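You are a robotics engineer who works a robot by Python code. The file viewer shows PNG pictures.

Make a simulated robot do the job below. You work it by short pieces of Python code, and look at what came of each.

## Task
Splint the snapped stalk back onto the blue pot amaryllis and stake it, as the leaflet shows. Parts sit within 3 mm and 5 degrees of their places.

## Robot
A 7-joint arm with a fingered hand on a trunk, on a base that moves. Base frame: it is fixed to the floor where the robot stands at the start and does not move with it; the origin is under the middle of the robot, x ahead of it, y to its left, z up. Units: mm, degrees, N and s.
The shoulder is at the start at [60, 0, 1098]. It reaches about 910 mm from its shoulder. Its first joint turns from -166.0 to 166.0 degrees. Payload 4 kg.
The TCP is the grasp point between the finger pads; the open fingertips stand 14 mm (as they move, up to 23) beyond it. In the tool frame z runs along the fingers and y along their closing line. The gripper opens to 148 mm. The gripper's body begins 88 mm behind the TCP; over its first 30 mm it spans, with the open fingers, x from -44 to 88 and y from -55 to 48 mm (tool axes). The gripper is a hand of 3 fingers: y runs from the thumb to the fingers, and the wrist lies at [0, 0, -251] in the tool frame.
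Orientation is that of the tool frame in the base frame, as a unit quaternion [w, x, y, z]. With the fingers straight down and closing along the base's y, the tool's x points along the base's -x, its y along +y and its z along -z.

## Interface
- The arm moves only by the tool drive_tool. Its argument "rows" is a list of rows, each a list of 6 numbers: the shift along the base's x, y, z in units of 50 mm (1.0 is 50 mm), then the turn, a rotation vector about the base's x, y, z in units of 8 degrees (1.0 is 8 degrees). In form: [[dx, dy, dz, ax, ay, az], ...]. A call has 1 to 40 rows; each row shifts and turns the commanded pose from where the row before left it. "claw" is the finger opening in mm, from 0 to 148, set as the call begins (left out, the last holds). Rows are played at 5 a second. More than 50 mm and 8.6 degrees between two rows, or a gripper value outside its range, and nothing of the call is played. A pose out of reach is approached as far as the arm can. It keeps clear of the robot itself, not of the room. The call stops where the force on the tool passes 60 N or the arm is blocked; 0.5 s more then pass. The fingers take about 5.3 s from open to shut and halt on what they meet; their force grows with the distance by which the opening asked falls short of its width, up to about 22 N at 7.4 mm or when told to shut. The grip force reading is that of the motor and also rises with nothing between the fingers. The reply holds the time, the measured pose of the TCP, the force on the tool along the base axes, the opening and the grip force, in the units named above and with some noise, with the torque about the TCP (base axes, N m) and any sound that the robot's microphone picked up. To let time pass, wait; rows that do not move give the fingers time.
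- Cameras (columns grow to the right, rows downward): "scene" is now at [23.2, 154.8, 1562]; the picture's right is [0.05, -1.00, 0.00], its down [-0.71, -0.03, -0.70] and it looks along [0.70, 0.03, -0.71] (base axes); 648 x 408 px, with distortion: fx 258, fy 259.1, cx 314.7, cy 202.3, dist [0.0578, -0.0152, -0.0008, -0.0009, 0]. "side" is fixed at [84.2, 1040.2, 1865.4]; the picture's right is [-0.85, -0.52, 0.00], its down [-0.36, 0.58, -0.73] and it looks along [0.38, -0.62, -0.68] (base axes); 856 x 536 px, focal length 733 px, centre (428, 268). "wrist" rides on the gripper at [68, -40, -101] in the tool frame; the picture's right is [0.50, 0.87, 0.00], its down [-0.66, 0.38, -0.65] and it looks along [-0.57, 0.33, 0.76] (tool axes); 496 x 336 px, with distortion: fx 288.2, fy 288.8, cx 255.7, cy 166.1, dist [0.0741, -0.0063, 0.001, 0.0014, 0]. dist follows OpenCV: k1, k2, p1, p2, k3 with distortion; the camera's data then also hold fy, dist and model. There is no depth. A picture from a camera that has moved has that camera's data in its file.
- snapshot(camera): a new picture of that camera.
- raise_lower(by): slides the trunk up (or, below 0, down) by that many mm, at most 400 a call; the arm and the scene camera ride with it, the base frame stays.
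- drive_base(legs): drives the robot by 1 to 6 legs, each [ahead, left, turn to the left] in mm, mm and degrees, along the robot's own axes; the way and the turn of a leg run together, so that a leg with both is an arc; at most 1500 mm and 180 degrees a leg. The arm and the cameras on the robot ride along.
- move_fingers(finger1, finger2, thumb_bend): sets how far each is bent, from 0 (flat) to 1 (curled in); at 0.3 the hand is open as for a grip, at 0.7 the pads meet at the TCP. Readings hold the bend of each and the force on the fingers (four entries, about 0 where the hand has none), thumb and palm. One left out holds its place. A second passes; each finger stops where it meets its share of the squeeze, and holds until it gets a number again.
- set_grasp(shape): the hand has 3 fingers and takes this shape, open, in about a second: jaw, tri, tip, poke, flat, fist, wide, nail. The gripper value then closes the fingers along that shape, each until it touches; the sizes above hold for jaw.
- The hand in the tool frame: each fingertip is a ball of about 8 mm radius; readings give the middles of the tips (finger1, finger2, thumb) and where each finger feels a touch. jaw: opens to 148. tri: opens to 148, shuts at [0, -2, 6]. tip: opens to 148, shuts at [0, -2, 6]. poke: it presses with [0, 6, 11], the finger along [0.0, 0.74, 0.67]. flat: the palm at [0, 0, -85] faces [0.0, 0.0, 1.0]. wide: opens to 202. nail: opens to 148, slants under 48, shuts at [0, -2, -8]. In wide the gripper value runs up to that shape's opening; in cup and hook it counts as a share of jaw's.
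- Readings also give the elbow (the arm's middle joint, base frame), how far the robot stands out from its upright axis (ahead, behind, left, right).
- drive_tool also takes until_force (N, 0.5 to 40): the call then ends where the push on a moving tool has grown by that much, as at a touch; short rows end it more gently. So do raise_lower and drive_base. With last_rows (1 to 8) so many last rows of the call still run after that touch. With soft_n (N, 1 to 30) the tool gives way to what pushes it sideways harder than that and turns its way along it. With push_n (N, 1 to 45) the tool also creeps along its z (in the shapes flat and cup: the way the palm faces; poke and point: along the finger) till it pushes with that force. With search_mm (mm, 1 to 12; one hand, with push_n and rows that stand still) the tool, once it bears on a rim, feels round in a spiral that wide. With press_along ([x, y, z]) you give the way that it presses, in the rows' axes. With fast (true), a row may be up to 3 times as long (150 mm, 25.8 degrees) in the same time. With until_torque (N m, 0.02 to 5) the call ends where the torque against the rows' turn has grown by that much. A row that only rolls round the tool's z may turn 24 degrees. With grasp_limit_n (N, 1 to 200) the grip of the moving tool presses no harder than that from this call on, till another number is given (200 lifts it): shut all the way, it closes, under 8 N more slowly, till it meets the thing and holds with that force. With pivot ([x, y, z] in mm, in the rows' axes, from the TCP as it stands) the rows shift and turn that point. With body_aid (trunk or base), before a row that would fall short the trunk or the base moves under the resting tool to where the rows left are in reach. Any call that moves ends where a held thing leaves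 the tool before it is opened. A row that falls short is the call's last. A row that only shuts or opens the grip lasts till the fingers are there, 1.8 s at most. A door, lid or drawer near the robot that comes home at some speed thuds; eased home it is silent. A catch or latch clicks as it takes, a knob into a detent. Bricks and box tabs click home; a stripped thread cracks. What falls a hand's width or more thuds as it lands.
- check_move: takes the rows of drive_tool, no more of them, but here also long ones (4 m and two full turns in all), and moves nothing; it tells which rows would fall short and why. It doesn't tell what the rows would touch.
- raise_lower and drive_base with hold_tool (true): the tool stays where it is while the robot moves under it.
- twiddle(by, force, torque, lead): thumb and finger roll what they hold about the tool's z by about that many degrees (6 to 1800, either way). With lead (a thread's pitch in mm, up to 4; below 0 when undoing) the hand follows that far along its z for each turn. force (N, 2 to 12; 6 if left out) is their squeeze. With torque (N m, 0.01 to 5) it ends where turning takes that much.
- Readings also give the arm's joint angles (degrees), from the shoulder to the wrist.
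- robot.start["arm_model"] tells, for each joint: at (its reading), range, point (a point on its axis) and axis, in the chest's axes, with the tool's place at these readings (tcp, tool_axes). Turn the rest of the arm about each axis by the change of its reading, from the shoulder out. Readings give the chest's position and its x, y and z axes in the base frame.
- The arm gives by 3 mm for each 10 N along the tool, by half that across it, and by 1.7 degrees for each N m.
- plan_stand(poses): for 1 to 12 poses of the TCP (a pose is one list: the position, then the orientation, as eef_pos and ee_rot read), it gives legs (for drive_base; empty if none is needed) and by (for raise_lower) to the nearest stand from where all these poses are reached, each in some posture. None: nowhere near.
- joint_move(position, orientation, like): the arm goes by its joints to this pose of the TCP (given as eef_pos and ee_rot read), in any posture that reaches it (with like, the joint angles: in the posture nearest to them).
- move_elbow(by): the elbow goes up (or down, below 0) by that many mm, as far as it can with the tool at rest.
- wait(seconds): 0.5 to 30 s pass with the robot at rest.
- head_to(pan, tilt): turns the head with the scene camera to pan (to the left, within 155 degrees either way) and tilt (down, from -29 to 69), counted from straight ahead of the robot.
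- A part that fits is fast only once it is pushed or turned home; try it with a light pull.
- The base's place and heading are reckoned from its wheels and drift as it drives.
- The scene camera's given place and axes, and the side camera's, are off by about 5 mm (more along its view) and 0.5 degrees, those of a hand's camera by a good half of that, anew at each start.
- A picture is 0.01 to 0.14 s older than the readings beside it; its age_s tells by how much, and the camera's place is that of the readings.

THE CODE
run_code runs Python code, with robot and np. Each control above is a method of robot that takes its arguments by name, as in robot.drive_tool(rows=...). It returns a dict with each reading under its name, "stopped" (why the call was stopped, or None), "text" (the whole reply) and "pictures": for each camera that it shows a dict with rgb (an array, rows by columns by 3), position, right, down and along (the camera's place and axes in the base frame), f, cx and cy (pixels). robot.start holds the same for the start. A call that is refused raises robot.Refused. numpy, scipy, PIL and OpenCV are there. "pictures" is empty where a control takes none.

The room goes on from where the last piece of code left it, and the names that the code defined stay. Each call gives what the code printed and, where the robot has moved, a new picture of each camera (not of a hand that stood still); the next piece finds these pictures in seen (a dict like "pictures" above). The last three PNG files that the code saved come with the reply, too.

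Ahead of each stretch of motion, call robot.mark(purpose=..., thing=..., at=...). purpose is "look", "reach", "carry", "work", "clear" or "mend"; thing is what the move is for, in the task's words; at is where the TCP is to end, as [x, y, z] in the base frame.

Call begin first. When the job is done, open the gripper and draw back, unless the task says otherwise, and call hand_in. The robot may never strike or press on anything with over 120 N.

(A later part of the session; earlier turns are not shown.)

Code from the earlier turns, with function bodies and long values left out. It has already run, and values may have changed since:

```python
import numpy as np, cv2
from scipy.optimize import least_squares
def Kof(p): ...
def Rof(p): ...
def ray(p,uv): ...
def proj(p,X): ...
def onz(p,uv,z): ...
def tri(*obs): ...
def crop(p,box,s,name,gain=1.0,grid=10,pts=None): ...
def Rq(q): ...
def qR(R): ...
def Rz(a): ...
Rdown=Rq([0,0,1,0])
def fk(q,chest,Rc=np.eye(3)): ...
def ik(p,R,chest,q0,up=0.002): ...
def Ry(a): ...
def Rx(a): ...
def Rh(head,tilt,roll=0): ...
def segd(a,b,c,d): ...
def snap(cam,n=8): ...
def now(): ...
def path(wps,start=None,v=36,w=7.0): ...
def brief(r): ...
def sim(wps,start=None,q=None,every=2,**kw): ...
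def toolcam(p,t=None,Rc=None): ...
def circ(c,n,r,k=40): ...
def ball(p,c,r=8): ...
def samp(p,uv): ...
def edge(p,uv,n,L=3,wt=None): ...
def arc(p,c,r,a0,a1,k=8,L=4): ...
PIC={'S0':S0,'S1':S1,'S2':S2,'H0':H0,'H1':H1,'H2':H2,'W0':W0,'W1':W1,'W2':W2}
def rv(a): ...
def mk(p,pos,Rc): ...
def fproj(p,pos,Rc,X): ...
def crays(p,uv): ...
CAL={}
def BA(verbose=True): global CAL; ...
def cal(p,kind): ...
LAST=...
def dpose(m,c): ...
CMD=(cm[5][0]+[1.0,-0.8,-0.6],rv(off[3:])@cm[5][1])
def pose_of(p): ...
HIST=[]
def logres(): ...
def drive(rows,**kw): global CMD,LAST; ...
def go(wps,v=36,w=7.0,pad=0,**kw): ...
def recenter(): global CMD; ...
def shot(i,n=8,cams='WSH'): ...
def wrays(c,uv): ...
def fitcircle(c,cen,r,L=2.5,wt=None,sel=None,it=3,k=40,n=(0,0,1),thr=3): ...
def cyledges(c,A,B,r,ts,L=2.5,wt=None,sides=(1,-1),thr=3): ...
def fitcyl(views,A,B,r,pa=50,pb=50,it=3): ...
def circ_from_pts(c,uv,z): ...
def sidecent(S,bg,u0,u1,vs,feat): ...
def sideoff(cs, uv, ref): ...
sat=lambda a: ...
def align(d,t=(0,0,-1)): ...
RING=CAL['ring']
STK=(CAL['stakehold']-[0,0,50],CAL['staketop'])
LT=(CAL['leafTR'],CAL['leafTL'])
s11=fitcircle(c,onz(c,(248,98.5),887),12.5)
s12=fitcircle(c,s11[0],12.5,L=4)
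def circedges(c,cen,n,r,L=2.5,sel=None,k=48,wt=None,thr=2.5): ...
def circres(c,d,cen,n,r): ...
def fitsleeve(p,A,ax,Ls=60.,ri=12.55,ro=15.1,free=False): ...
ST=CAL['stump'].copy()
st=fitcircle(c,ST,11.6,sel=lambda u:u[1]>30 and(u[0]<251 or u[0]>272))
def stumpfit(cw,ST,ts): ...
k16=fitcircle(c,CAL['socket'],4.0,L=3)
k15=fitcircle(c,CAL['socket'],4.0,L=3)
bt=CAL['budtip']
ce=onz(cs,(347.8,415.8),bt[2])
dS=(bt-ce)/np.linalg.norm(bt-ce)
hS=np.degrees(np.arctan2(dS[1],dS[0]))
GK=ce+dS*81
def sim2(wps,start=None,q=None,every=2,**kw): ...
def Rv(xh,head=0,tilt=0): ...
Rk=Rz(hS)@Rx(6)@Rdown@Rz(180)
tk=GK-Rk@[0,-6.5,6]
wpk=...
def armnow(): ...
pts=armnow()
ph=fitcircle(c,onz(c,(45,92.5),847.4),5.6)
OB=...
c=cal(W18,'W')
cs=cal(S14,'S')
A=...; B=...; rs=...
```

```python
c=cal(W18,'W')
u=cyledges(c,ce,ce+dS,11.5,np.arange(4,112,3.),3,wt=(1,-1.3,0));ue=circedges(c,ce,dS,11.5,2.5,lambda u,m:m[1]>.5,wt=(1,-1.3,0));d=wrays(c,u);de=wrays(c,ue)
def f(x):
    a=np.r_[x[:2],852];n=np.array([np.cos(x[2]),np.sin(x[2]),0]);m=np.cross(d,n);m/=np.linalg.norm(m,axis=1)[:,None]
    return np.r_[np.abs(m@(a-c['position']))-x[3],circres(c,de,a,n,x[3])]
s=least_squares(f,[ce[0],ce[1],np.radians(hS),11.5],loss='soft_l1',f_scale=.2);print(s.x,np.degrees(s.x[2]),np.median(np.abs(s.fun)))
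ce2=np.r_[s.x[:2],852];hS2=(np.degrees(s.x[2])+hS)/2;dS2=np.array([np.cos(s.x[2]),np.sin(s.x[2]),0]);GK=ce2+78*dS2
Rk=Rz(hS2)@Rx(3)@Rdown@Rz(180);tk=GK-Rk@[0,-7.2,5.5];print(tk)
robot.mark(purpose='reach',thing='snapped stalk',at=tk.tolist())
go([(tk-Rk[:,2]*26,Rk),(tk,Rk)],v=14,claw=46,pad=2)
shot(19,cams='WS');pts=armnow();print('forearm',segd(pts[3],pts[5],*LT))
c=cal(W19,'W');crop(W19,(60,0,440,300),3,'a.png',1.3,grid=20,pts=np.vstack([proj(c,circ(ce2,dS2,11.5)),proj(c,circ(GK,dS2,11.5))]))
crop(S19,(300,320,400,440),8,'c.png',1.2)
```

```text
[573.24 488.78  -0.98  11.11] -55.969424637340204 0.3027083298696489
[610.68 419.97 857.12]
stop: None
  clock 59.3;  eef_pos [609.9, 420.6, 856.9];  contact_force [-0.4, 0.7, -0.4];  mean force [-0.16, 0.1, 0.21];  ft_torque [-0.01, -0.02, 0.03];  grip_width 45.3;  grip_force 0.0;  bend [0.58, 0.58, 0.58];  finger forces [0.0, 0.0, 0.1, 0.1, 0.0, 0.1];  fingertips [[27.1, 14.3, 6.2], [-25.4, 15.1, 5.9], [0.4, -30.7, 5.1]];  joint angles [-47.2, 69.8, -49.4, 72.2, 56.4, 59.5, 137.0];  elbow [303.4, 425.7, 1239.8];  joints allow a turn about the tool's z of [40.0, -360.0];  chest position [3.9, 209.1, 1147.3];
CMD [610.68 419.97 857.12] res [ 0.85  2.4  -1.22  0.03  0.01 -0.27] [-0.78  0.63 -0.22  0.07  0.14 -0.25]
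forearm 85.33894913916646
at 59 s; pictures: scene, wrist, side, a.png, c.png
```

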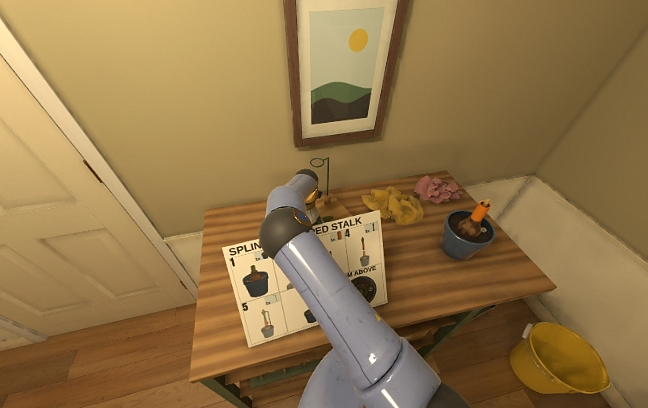

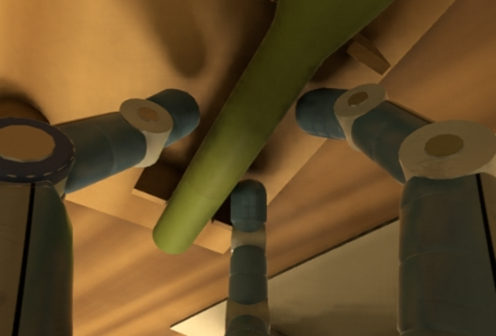

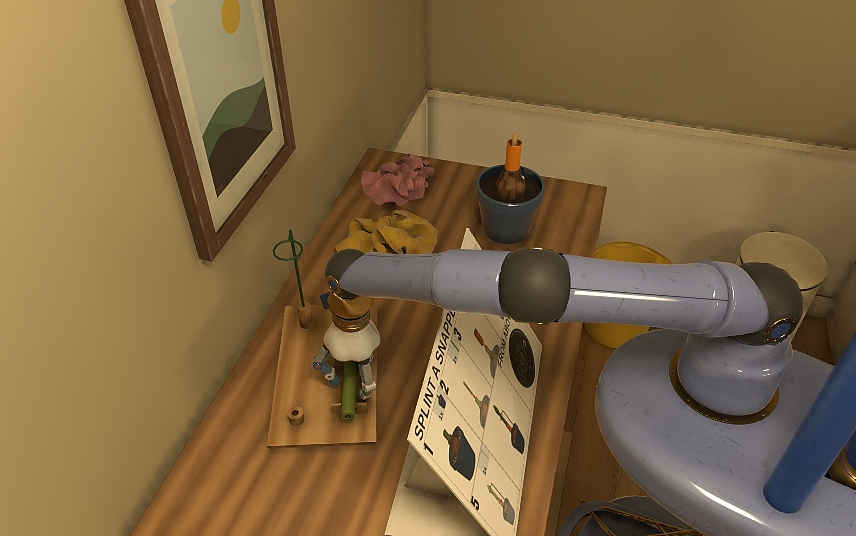

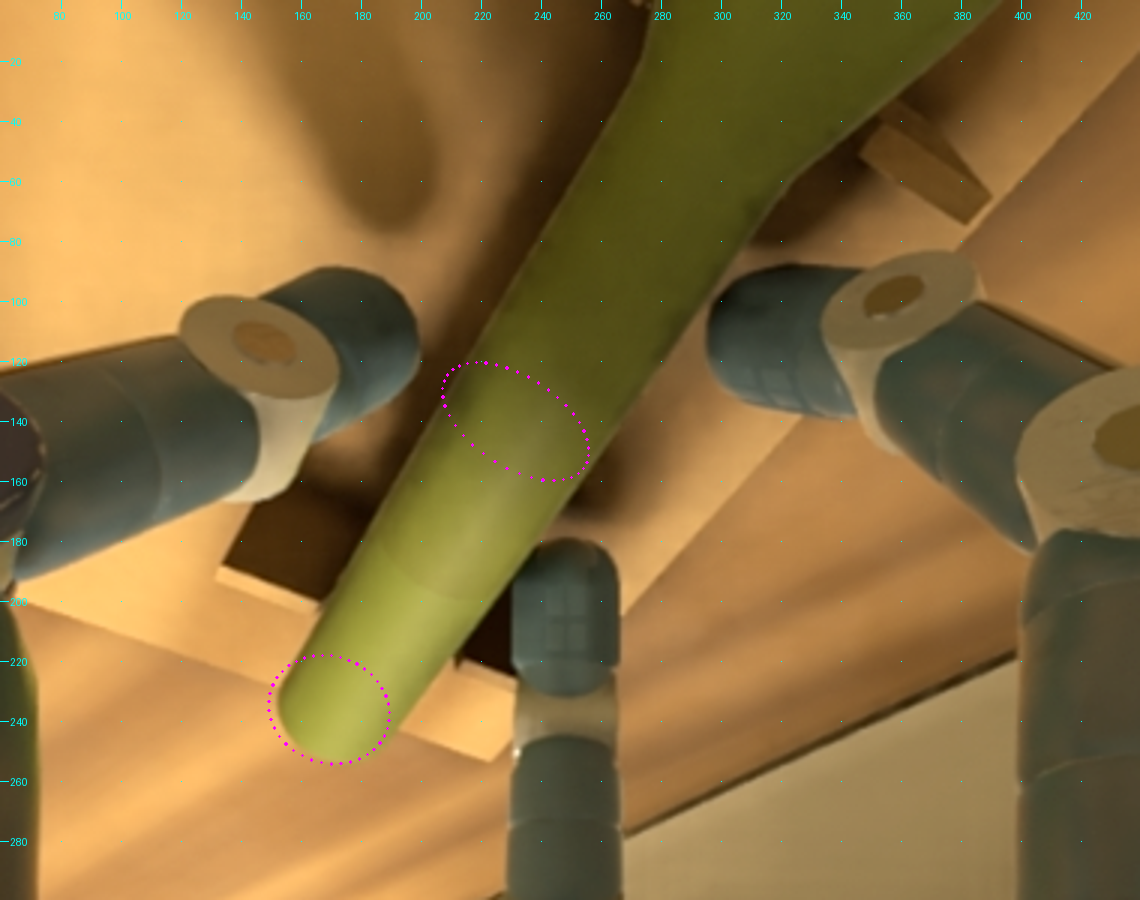

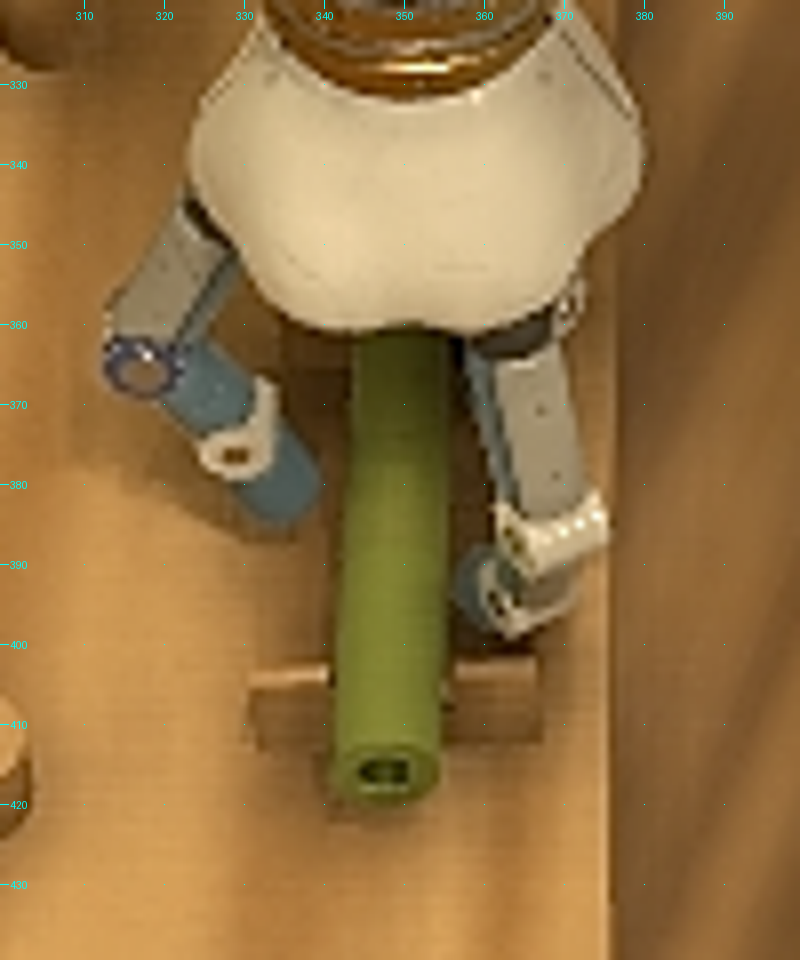

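```python
drive([[0]*6]*6,claw=0,grasp_limit_n=13)
shot(20,cams='W')
def fitstalk(p,E,ax,free=False,r=11.5,pz=None,wt=None):
    c=cal(p,'T');E=np.array(E,float);ax=np.array(ax,float);E0=E.copy()
    for L in [6,3,2,1.5]:
        u=np.vstack([cyledges(c,E,E+ax,r,np.r_[3:45:2.,88:112:2.],L,wt=(1,-1.3,0) if L>2 else wt)]);ue=circedges(c,E,ax,r,L,lambda u,m:m@[-.55,.83]>.3,wt=(1,-1.3,0) if L>2 else wt);d=wrays(c,u);de=wrays(c,ue)
        def f(x):
            a=x[:3];n=np.r_[1,x[3:5]];n/=np.linalg.norm(n);m=np.cross(d,n);m/=np.linalg.norm(m,axis=1)[:,None];g=a-n*a[0]/n[0]
            return np.r_[np.abs(m@(a-c['position']))-x[5],circres(c,de,a,n,x[5]),(x[5]-r)*1.,(a[0]-E0[0])*2,(g[1]-pz)*2 if pz is not None else 0]
        s=least_squares(f,np.r_[E,ax[1:]/ax[0],r],loss='soft_l1',f_scale=.2);E=s.x[:3];ax=np.r_[1,s.x[3:5]];ax/=np.linalg.norm(ax)
    print('end',E,'deg',np.degrees(ax[1:]),'at grip',E-ax*E[0]/ax[0],'r',s.x[5],'med',np.median(np.abs(s.fun)))
    return E,ax,np.vstack([u,ue])
E19,a19,U=fitstalk(W19,[-77.5,-6.2,5.5],[1,0,0],pz=-6.2)
E20,a20,U2=fitstalk(W20,[-77.5,-6.2,5.5],[1,0,0],pz=-6.5)
crop(W20,(120,0,400,280),4,'a.png',1.4,grid=20,pts=U)
```

```text
stop: None
  clock 62.9;  eef_pos [610.0, 420.6, 857.0];  contact_force [-0.3, -0.2, 0.5];  mean force [-0.32, -0.26, 0.37];  ft_torque [0.01, 0.04, 0.01];  grip_width 22.0;  grip_force 13.1;  bend [0.7, 0.71, 0.61];  finger forces [8.4, 14.7, 0.0, 0.0, 14.6, 0.1];  fingertips [[10.2, 7.0, 2.2], [-2.3, 6.8, 4.4], [-0.5, -24.9, 6.5]];  touch [[6.7, 4.6, 3.2], [-1.2, 2.8, 4.9], [0.3, -19.6, 5.3]];  joint angles [-47.2, 69.8, -49.4, 72.2, 56.4, 59.5, 137.0];  elbow [303.9, 427.5, 1243.0];  joints allow a turn about the tool's z of [40.0, -360.0];  chest position [3.9, 209.1, 1147.3];
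CMD [610.68 419.97 857.12] res [ 0.88  2.32 -1.13  0.04 -0.   -0.28] [-0.68  0.63 -0.12  0.07  0.14 -0.25]
end [-77.48  -5.74   5.83] deg [0.03 0.37] at grip [ 0.   -5.7   6.33] r 11.542780657940314 med 0.09291092588027272
end [-77.49  -4.8    6.88] deg [-1.23  6.24] at grip [ 0.   -6.48 15.37] r 11.747253563174583 med 0.08923310431397802
at 63 s; pictures: scene, wrist, side, a.png
```

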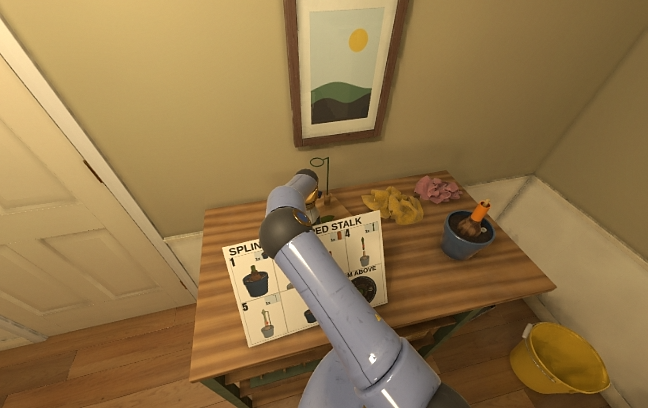

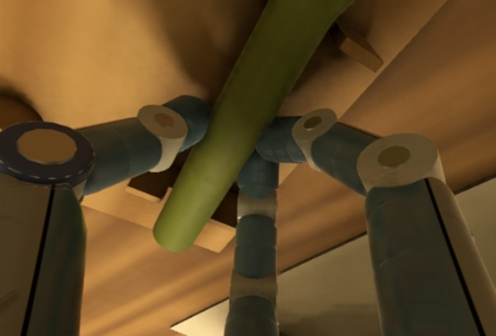

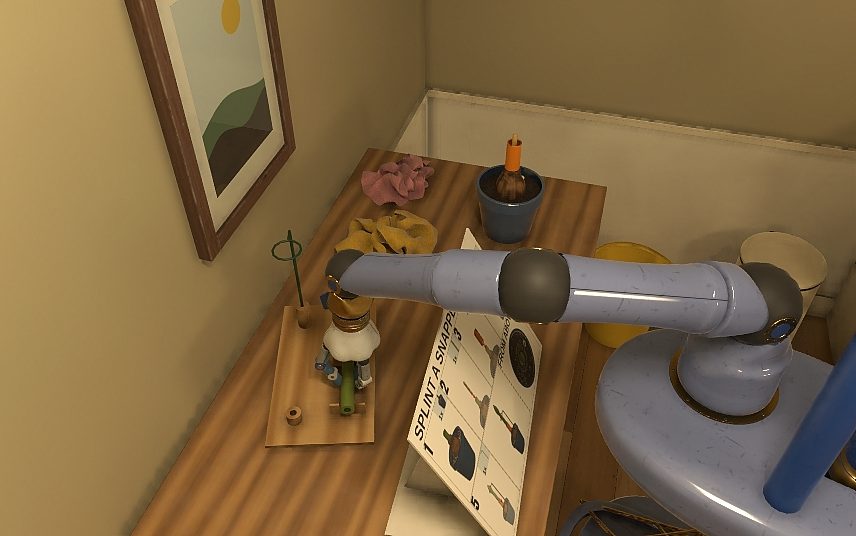

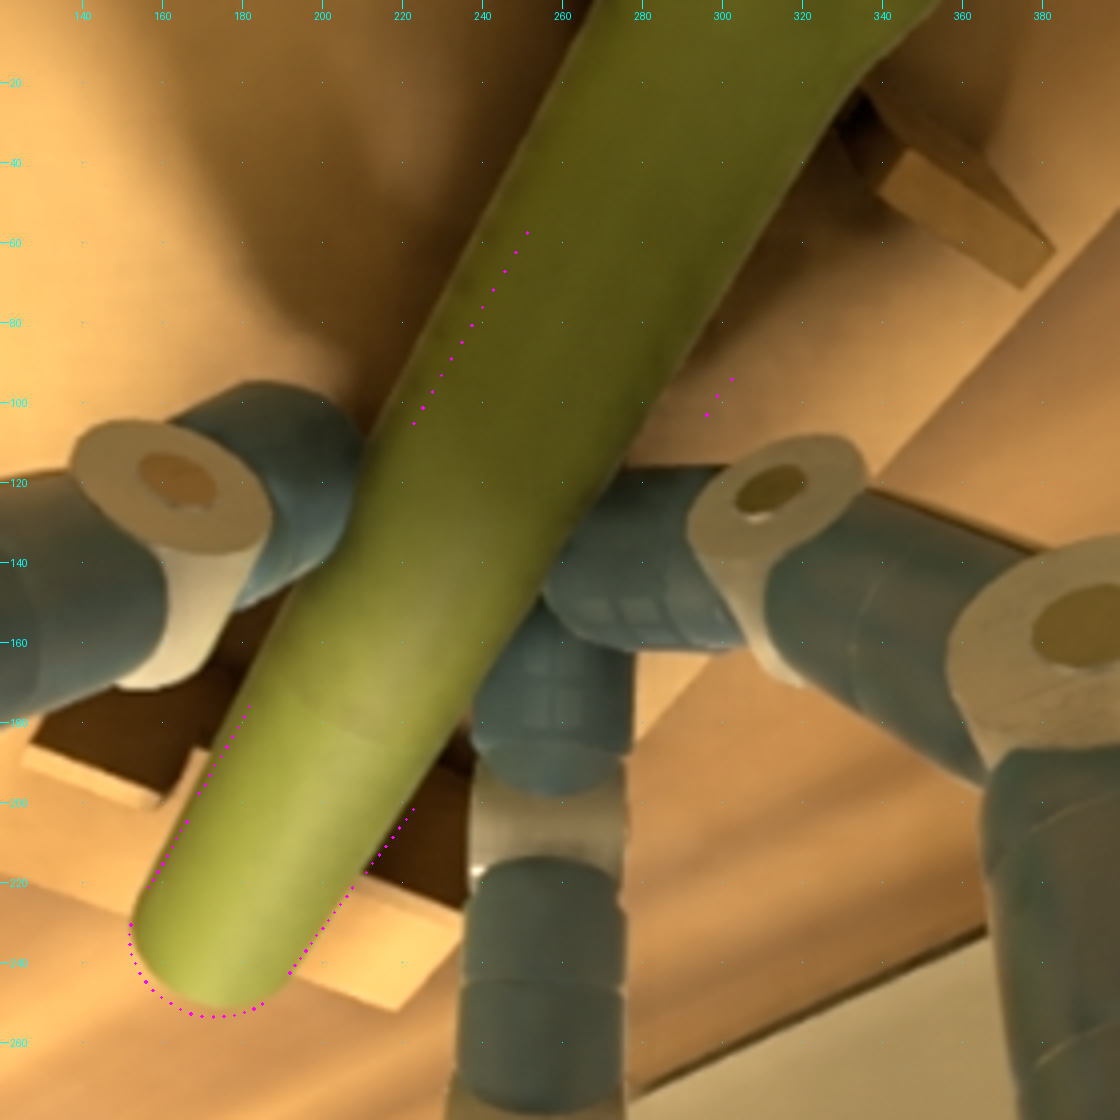

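```python
robot.mark(purpose='carry',thing='snapped stalk',at=[578,-125,1098])
recenter()
go([(CMD[0]+[0,0,20],None),(CMD[0]+[-6,-12,50],None)],v=16,pad=2)
shot(21,cams='WS')
E21,a21,U=fitstalk(W21,[-77.5,-4.8,6.5],[1,-.06,0],pz=-9.3)
crop(W21,(120,0,400,280),4,'a.png',1.4,grid=20,pts=U)
crop(S21,(260,290,400,450),6,'c.png',1.2)
```

```text
recentered by [ 0.05  1.   -0.45  0.03  0.05 -0.17] 6
stop: None
  clock 64.6;  eef_pos [607.1, 408.5, 907.0];  contact_force [0.3, 0.9, 0.2];  mean force [0.16, 0.15, -0.23];  ft_torque [0.04, 0.02, 0.0];  grip_width 21.9;  grip_force 13.2;  bend [0.7, 0.71, 0.61];  finger forces [6.5, 13.9, 0.0, 0.0, 14.7, 0.1];  fingertips [[8.7, 7.2, 2.8], [-3.0, 6.2, 5.1], [-0.7, -25.6, 6.7]];  touch [[5.9, 2.7, 3.7], [-2.0, 1.9, 5.4], [-0.1, -20.5, 6.0]];  joint angles [-48.3, 63.6, -51.5, 76.0, 53.4, 62.3, 136.0];  elbow [293.6, 419.6, 1277.0];  joints allow a turn about the tool's z of [40.0, -360.0];  chest position [3.9, 209.2, 1147.3];
CMD [604.73 408.97 906.67] res [ 1.28  0.24  0.33  0.03  0.03 -0.08] [ 2.37 -0.47  0.33  0.03  0.09 -0.07]
end [-77.47  -9.02   4.69] deg [1.22 8.48] at grip [ 0.   -7.35 16.28] r 12.045857377531817 med 0.07543479961791277
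at 65 s; pictures: scene, wrist, side, a.png, c.png
```

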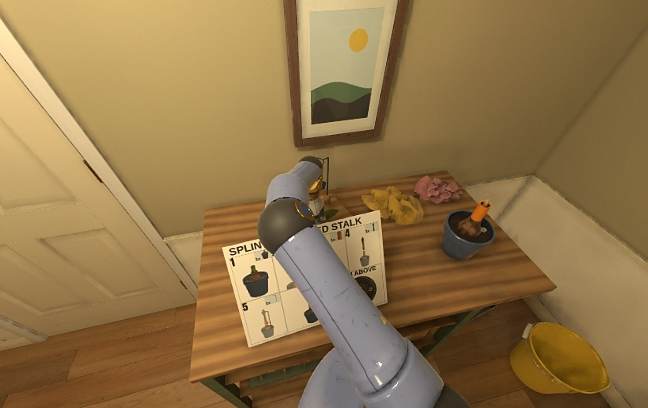

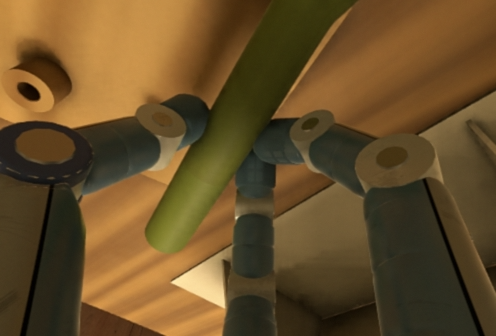

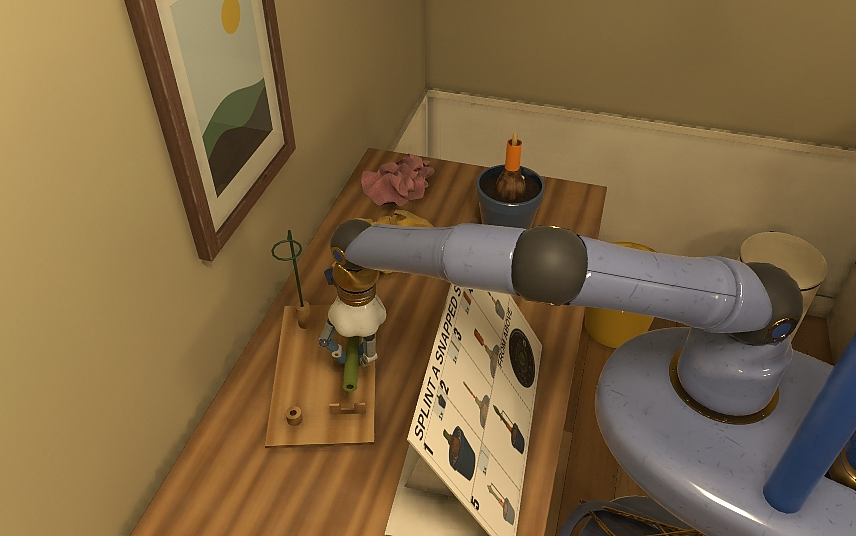

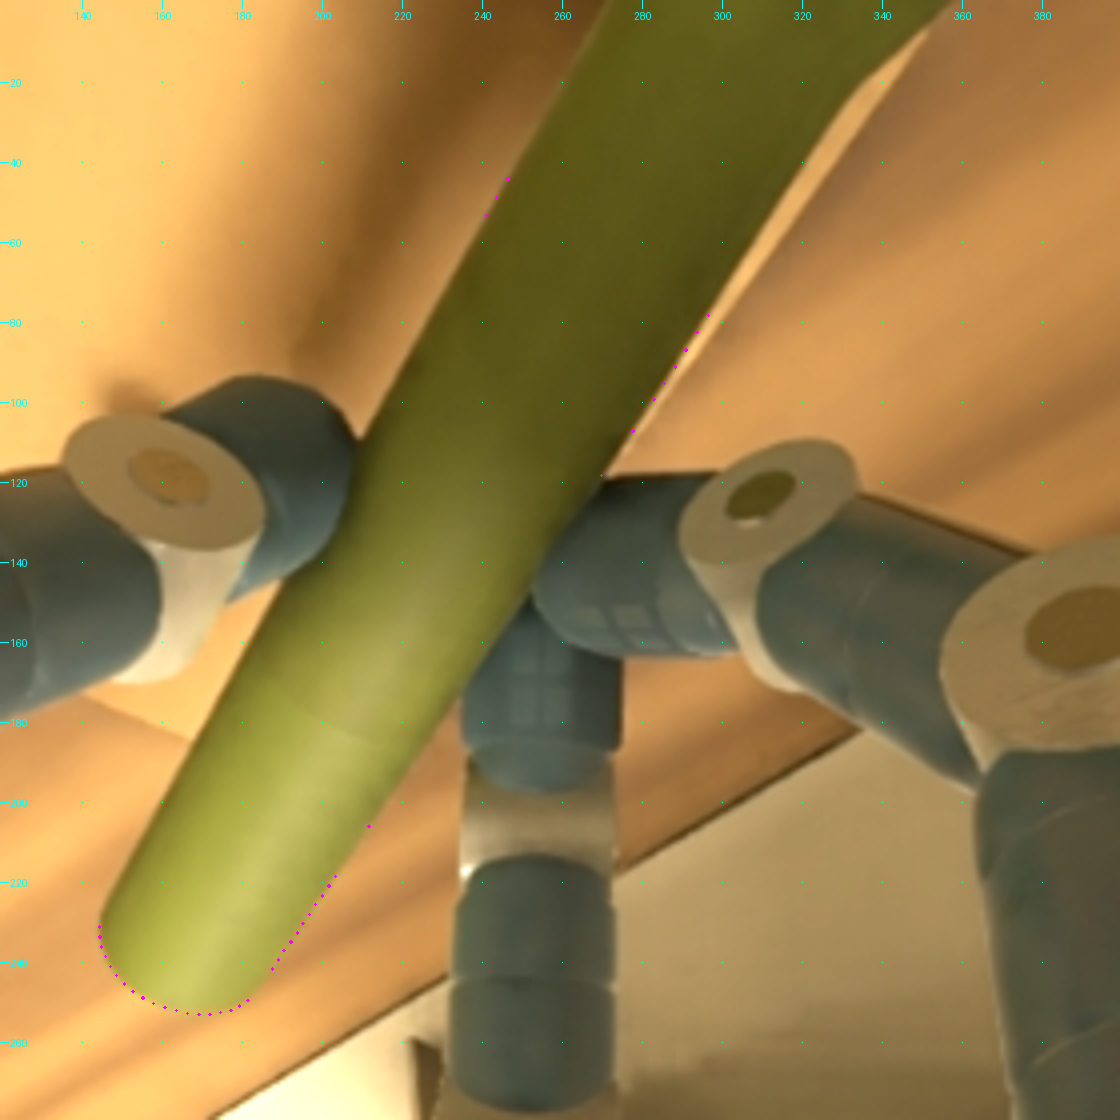

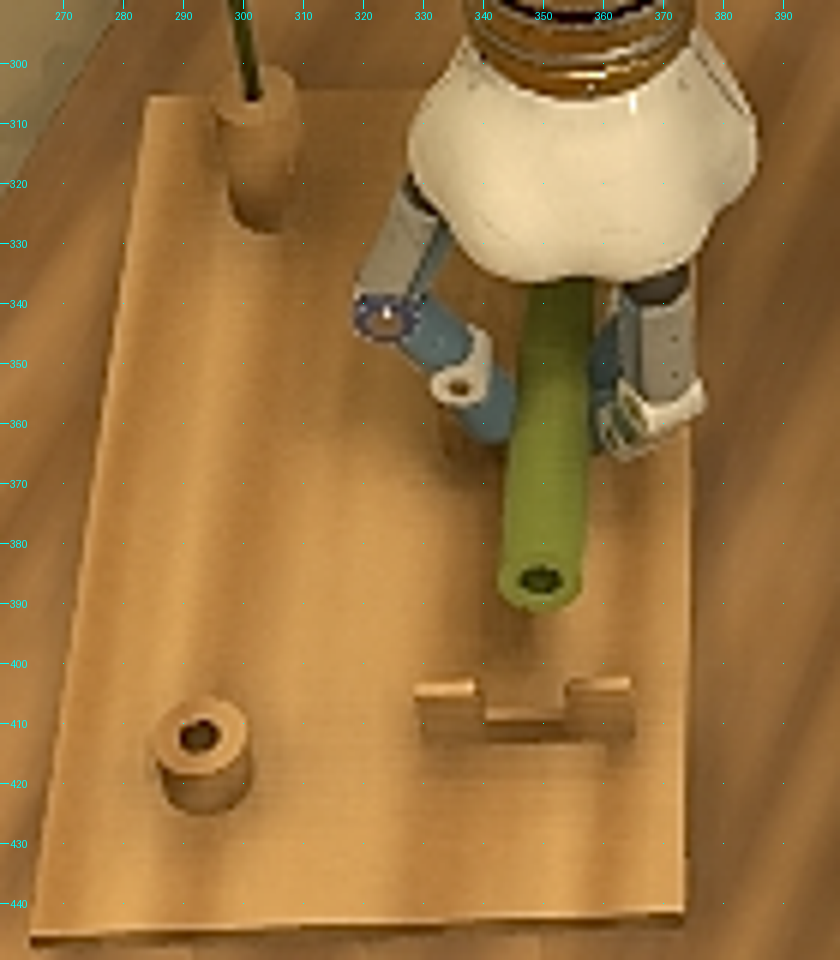

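```python
def fitstalk(p,E,ax,r=11.5,py=-9.5,pz=5.8,wt=None,L0=6,extra=None):
    c=cal(p,'T');E=np.array(E,float);ax=np.array(ax,float);E0=E.copy()
    for L in [L0,3,2,1.5]:
        w=(1,-1.3,0) if L>2 else wt
        u=cyledges(c,E,E+ax,r,np.r_[3:50:2.,90:114:2.],L,wt=w,thr=.7);ue=circedges(c,E,ax,r,L,lambda u,m:m@[-.55,.83]>.3,wt=w,thr=.7);d=wrays(c,u);de=wrays(c,ue)
        def f(x):
            a=x[:3];n=np.r_[1,x[3:5]];n/=np.linalg.norm(n);m=np.cross(d,n);m/=np.linalg.norm(m,axis=1)[:,None];g=a-n*a[0]/n[0]
            return np.r_[np.abs(m@(a-c['position']))-x[5],circres(c,de,a,n,x[5]),(x[5]-r)*1.,(a[0]-E0[0])*2,(g[1]-py)*1,(g[2]-pz)*.3]
        s=least_squares(f,np.r_[E,ax[1:]/ax[0],r],loss='soft_l1',f_scale=.2);E=s.x[:3];ax=np.r_[1,s.x[3:5]];ax/=np.linalg.norm(ax)
    print('end',E,'deg',np.degrees(ax[1:]),'at grip',E-ax*E[0]/ax[0],'r',s.x[5],'med',np.median(np.abs(s.fun)),len(u),len(ue))
    return E,ax,np.vstack([u,ue])
fitstalk(W19,[-77.5,-6.2,5.5],[1,0,0],py=-5.7)
fitstalk(W20,[-77.5,-4.8,6.5],[1,-.06,0])
E21,a21,U=fitstalk(W21,[-77.5,-9,5],[1,-.01,0])
crop(W21,(120,0,400,280),4,'a.png',1.4,grid=20,pts=U)
cs=cal(S21,'S');print(proj(cs,CMD[0]+CMD[1]@E21),(349.6,386))
RING=RING+[2,1.5,0];STK=(STK[0]+[2,1.5,0],STK[1]+[2,1.5,0])
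Rup=Rh(5,90,180);PINTOP=ST+[0,0,44.5]
th=PINTOP+[0,0,22]-Rup@E21;print(th)
wps=[([620,310,975],Rv(-48,20,6)),([638,190,1060],Rv(-30,25,14)),([625,60,1150],Rv(-8,25,38)),([592,-70,1190],Rv(3,12,72)),(th,Rup)]
q=sim2(wps,w=6.5,v=32)
```

```text
end [-77.48  -5.75   5.83] deg [0.16 0.81] at grip [ 0.   -5.53  6.93] r 11.578764248395576 med 0.10467080216083069 61 19
end [-77.48  -4.43   7.01] deg [-2.41  2.22] at grip [ 0.   -7.69 10.02] r 11.393492893673185 med 0.1280471190968573 23 14
end [-77.47  -8.99   4.69] deg [1.1  8.14] at grip [ 0.   -7.48 15.8 ] r 12.015200620190276 med 0.08770754538808845 23 19
[[350.93 394.45]] (349.6, 386)
[ 580.08 -127.25 1163.46]
0 [605. 409. 907.] [-20.  52.  -0.  76.   1.  49. 166.] 0.0 fore-leaf 95 hand-leaf 76 hand-stake 36
2 [609. 383. 925.] [-17.  49.  -0.  78.   1.  49. 161.] 0.0 fore-leaf 105 hand-leaf 72 hand-stake 35
4 [617. 331. 960.] [-12.  44.  -0.  82.   1.  50. 151.] 0.0 fore-leaf 126 hand-leaf 65 hand-stake 65
6 [626. 279. 997.] [ -6.  39.  -0.  83.   2.  51. 139.] 0.0 fore-leaf 147 hand-leaf 56 hand-stake 84
8 [ 635.  228. 1033.] [ -0.  36.  -0.  82.   5.  52. 123.] 0.0 fore-leaf 170 hand-leaf 49 hand-stake 114
10 [ 638.  176. 1070.] [  7.  32.  -0.  83.  11.  52. 105.] 0.0 fore-leaf 202 hand-leaf 59 hand-stake 164
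12 [ 634.  127. 1108.] [15. 27. -0. 87. 21. 50. 82.] 0.0 fore-leaf 242 hand-leaf 102 hand-stake 220
14 [ 628.   79. 1140.] [24. 23. -0. 90. 35. 49. 57.] 0.0 fore-leaf 284 hand-leaf 151 hand-stake 277
16 [ 619.   28. 1164.] [32. 21. -0. 95. 51. 47. 32.] 0.0 fore-leaf 318 hand-leaf 183 hand-stake 333
18 [ 607.  -15. 1180.] [ 40.  20.  -0. 100.  70.  47.   6.] 0.0 fore-leaf 341 hand-leaf 213 hand-stake 379
20 [ 596.  -54. 1189.] [ 46.  22.  -0. 104.  88.  53. -18.] 0.0 fore-leaf 358 hand-leaf 239 hand-stake 419
22 [ 587.  -94. 1185.] [ 51.  27.  -0. 107. 103.  61. -39.] 0.0 fore-leaf 366 hand-leaf 263 hand-stake 453
24 [ 581. -122. 1168.] [ 53.  34.  -0. 108. 114.  70. -55.] 0.0 fore-leaf 363 hand-leaf 277 hand-stake 473
25 [ 580. -127. 1163.] [ 53.  35.  -0. 108. 116.  72. -58.] 0.0 fore-leaf 362 hand-leaf 280 hand-stake 476
25 every row is in reach
fingertips at the last pose, as now bent (base frame): [[582.0, -134.0, 1173.0], [585.0, -133.0, 1161.0], [584.0, -101.0, 1164.0]]
at 65 s; pictures: scene, wrist, side, a.png
```

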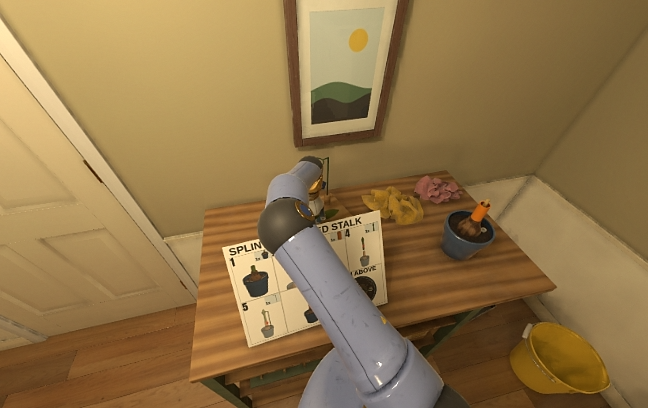

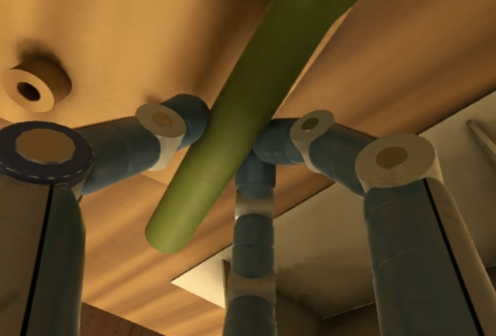

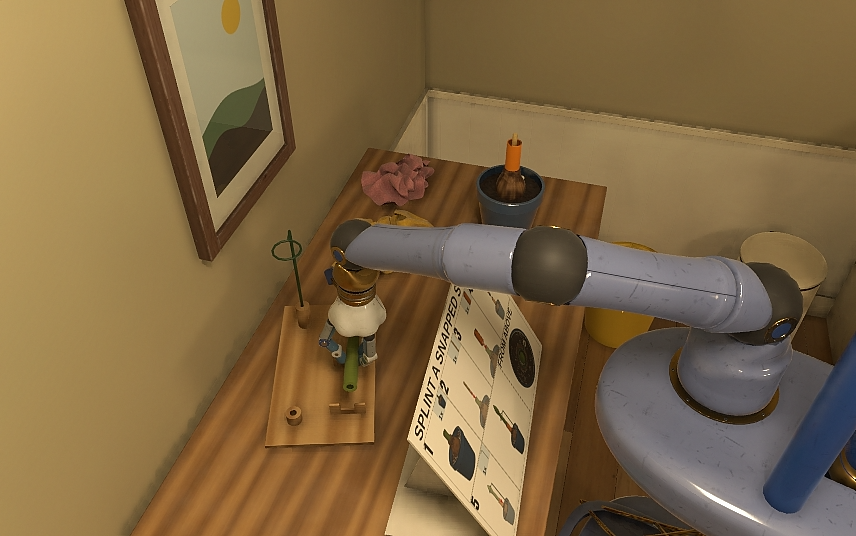

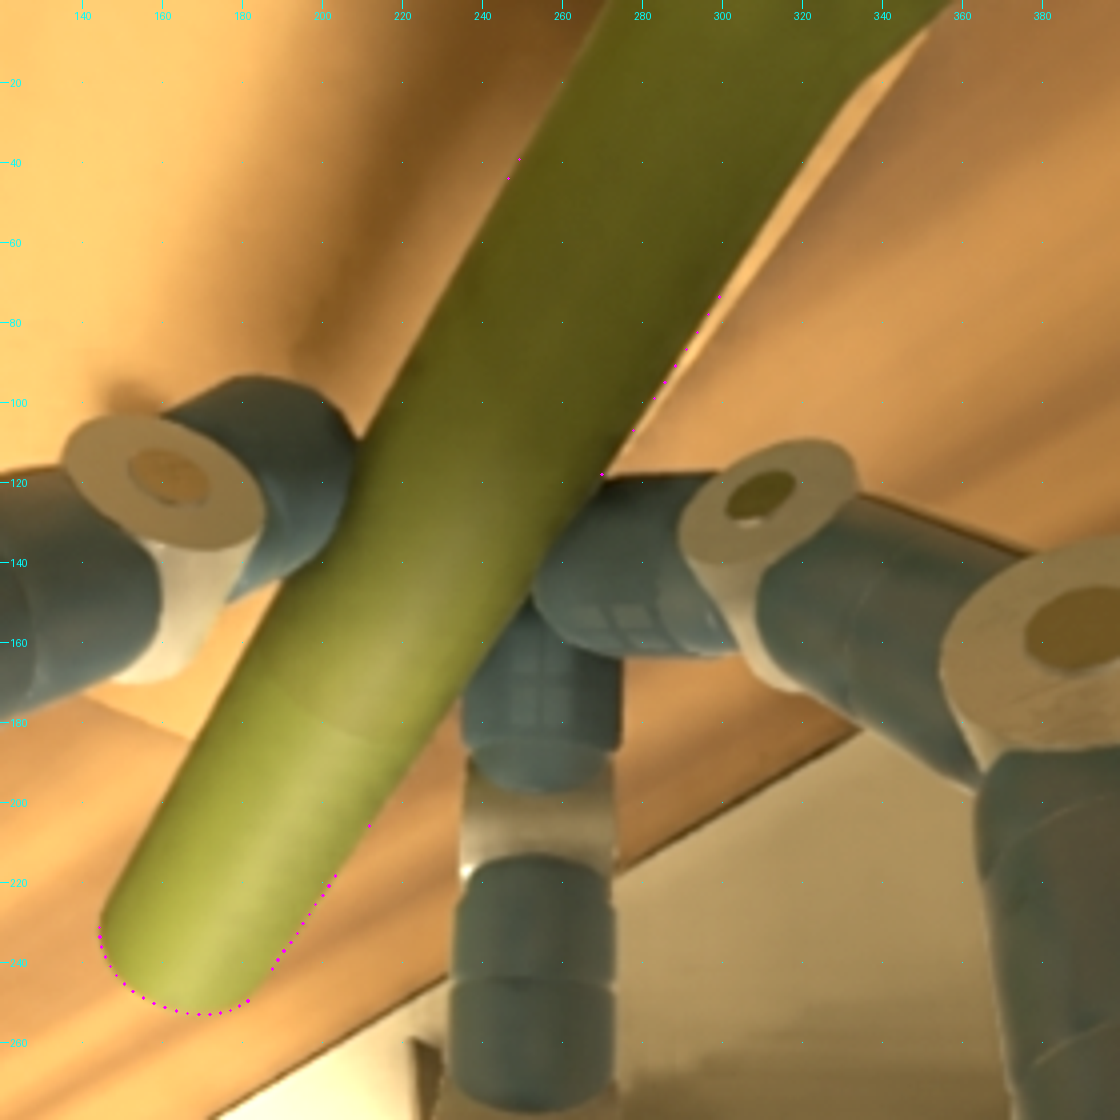

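```python
cw=cal(W21,'W');cs=cal(S21,'S')
uvw=proj(cal(W21,'T'),E21)[0]
X,res=tri((cw,uvw),(cs,(349.6,386)));Et=CMD[1].T@(X-CMD[0]);print(Et,res)
ax=np.array([0,-9.5,6])-Et;ax/=np.linalg.norm(ax);print(np.degrees(ax))
E21,a21,U=fitstalk(W21,Et,ax)
crop(W21,(120,0,400,280),4,'a.png',1.4,grid=20,pts=U)
```

```text
[-66.24 -11.18  -2.97] [array([-0.3, -0.1]), array([ 0.1, -0. ])]
[56.76  1.44  7.69]
end [-66.24 -11.25  -2.35] deg [1.46 7.07] at grip [ 0.   -9.54  5.89] r 11.437741925768263 med 0.0888664107265269 68 20
at 65 s; pictures: a.png
```

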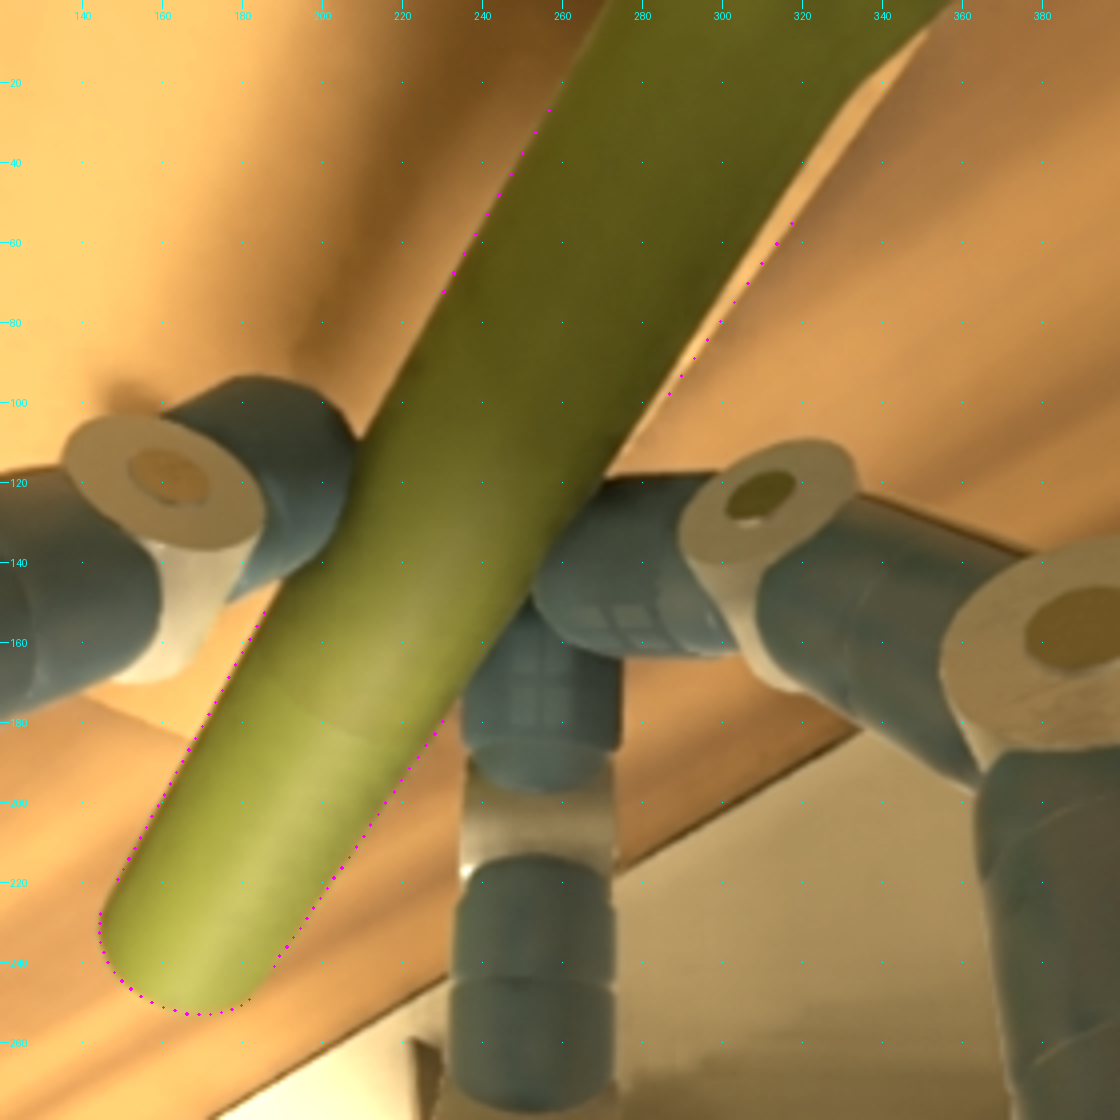

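```python
Rup=align(Rh(5,90,180)@a21,(0,0,1))@Rh(5,90,180)
th=PINTOP+[0,0,25]-Rup@E21;print(th)
wps=[([620,310,978],Rv(-48,20,7)),([638,190,1060],Rv(-30,25,17)),([625,60,1145],Rv(-8,25,43)),([596,-70,1180],Rv(3,12,78)),(th,Rup)]
rows,pp,rr=path(wps,CMD,30,6);t=robot.check_move(rows=rows)['text'];print(len(rows),t)
if t.startswith('every'):
    HIST.clear();go(wps,v=30,w=6,pad=2);recenter()
    shot(22)
    E22,a22,U=fitstalk(W22,E21,a21)
    c=cal(W22,'W');crop(W22,(60,100,320,336),4,'a.png',1.2,pts=np.vstack([U,proj(c,circ(PINTOP,[0,0,1],4.3))]))
    cs=cal(S22,'S');crop(S22,(470,10,590,185),6,'b.png',1.2,pts=proj(cs,[ST+[0,0,z] for z in range(-30,300,10)]))
    ch=cal(H22,'H');crop(H22,(440,110,600,270),6,'c.png',1.2,pts=proj(ch,[ST+[0,0,z] for z in range(-30,300,10)]))
```

```text
[ 578.96 -127.91 1155.28]
28 every row is in reach
fingertips at the last pose, as now bent (base frame): [[580.0, -135.0, 1165.0], [584.0, -134.0, 1153.0], [582.0, -102.0, 1156.0]]
stop: None
  clock 70.8;  eef_pos [579.5, -128.8, 1155.1];  contact_force [-0.6, -0.4, 0.1];  mean force [0.03, -0.14, 0.03];  ft_torque [0.0, 0.0, -0.01];  grip_width 23.6;  grip_force 13.1;  bend [0.71, 0.71, 0.6];  finger forces [9.3, 12.7, 0.0, 0.0, 17.0, 0.0];  fingertips [[9.5, 6.0, 1.0], [-3.0, 6.2, 5.1], [-0.7, -25.6, 6.7]];  touch [[7.0, 1.4, 1.9], [-2.4, 0.8, 5.1], [0.5, -21.0, 5.5]];  joint angles [29.8, 44.9, -29.9, 107.8, 132.5, 94.0, -54.6];  elbow [279.7, 63.0, 1364.7];  joints allow a turn about the tool's z of [240.0, -140.0];  chest position [3.8, 209.0, 1147.5];
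CMD [ 578.96 -127.91 1155.28] res [ 0.42 -0.13  1.11 -0.03 -0.18  0.08] [ 0.54 -0.89 -0.18 -0.04 -0.16 -0.21]
recentered by [ 0.48 -0.51  0.47 -0.04 -0.17 -0.07] 2
end [-66.21 -10.26  -1.04] deg [0.88 9.45] at grip [ 0.   -9.24 10.03] r 11.49862009981869 med 0.14680397811960244 70 20
at 71 s; pictures: scene, wrist, side, a.png, b.png, c.png
```

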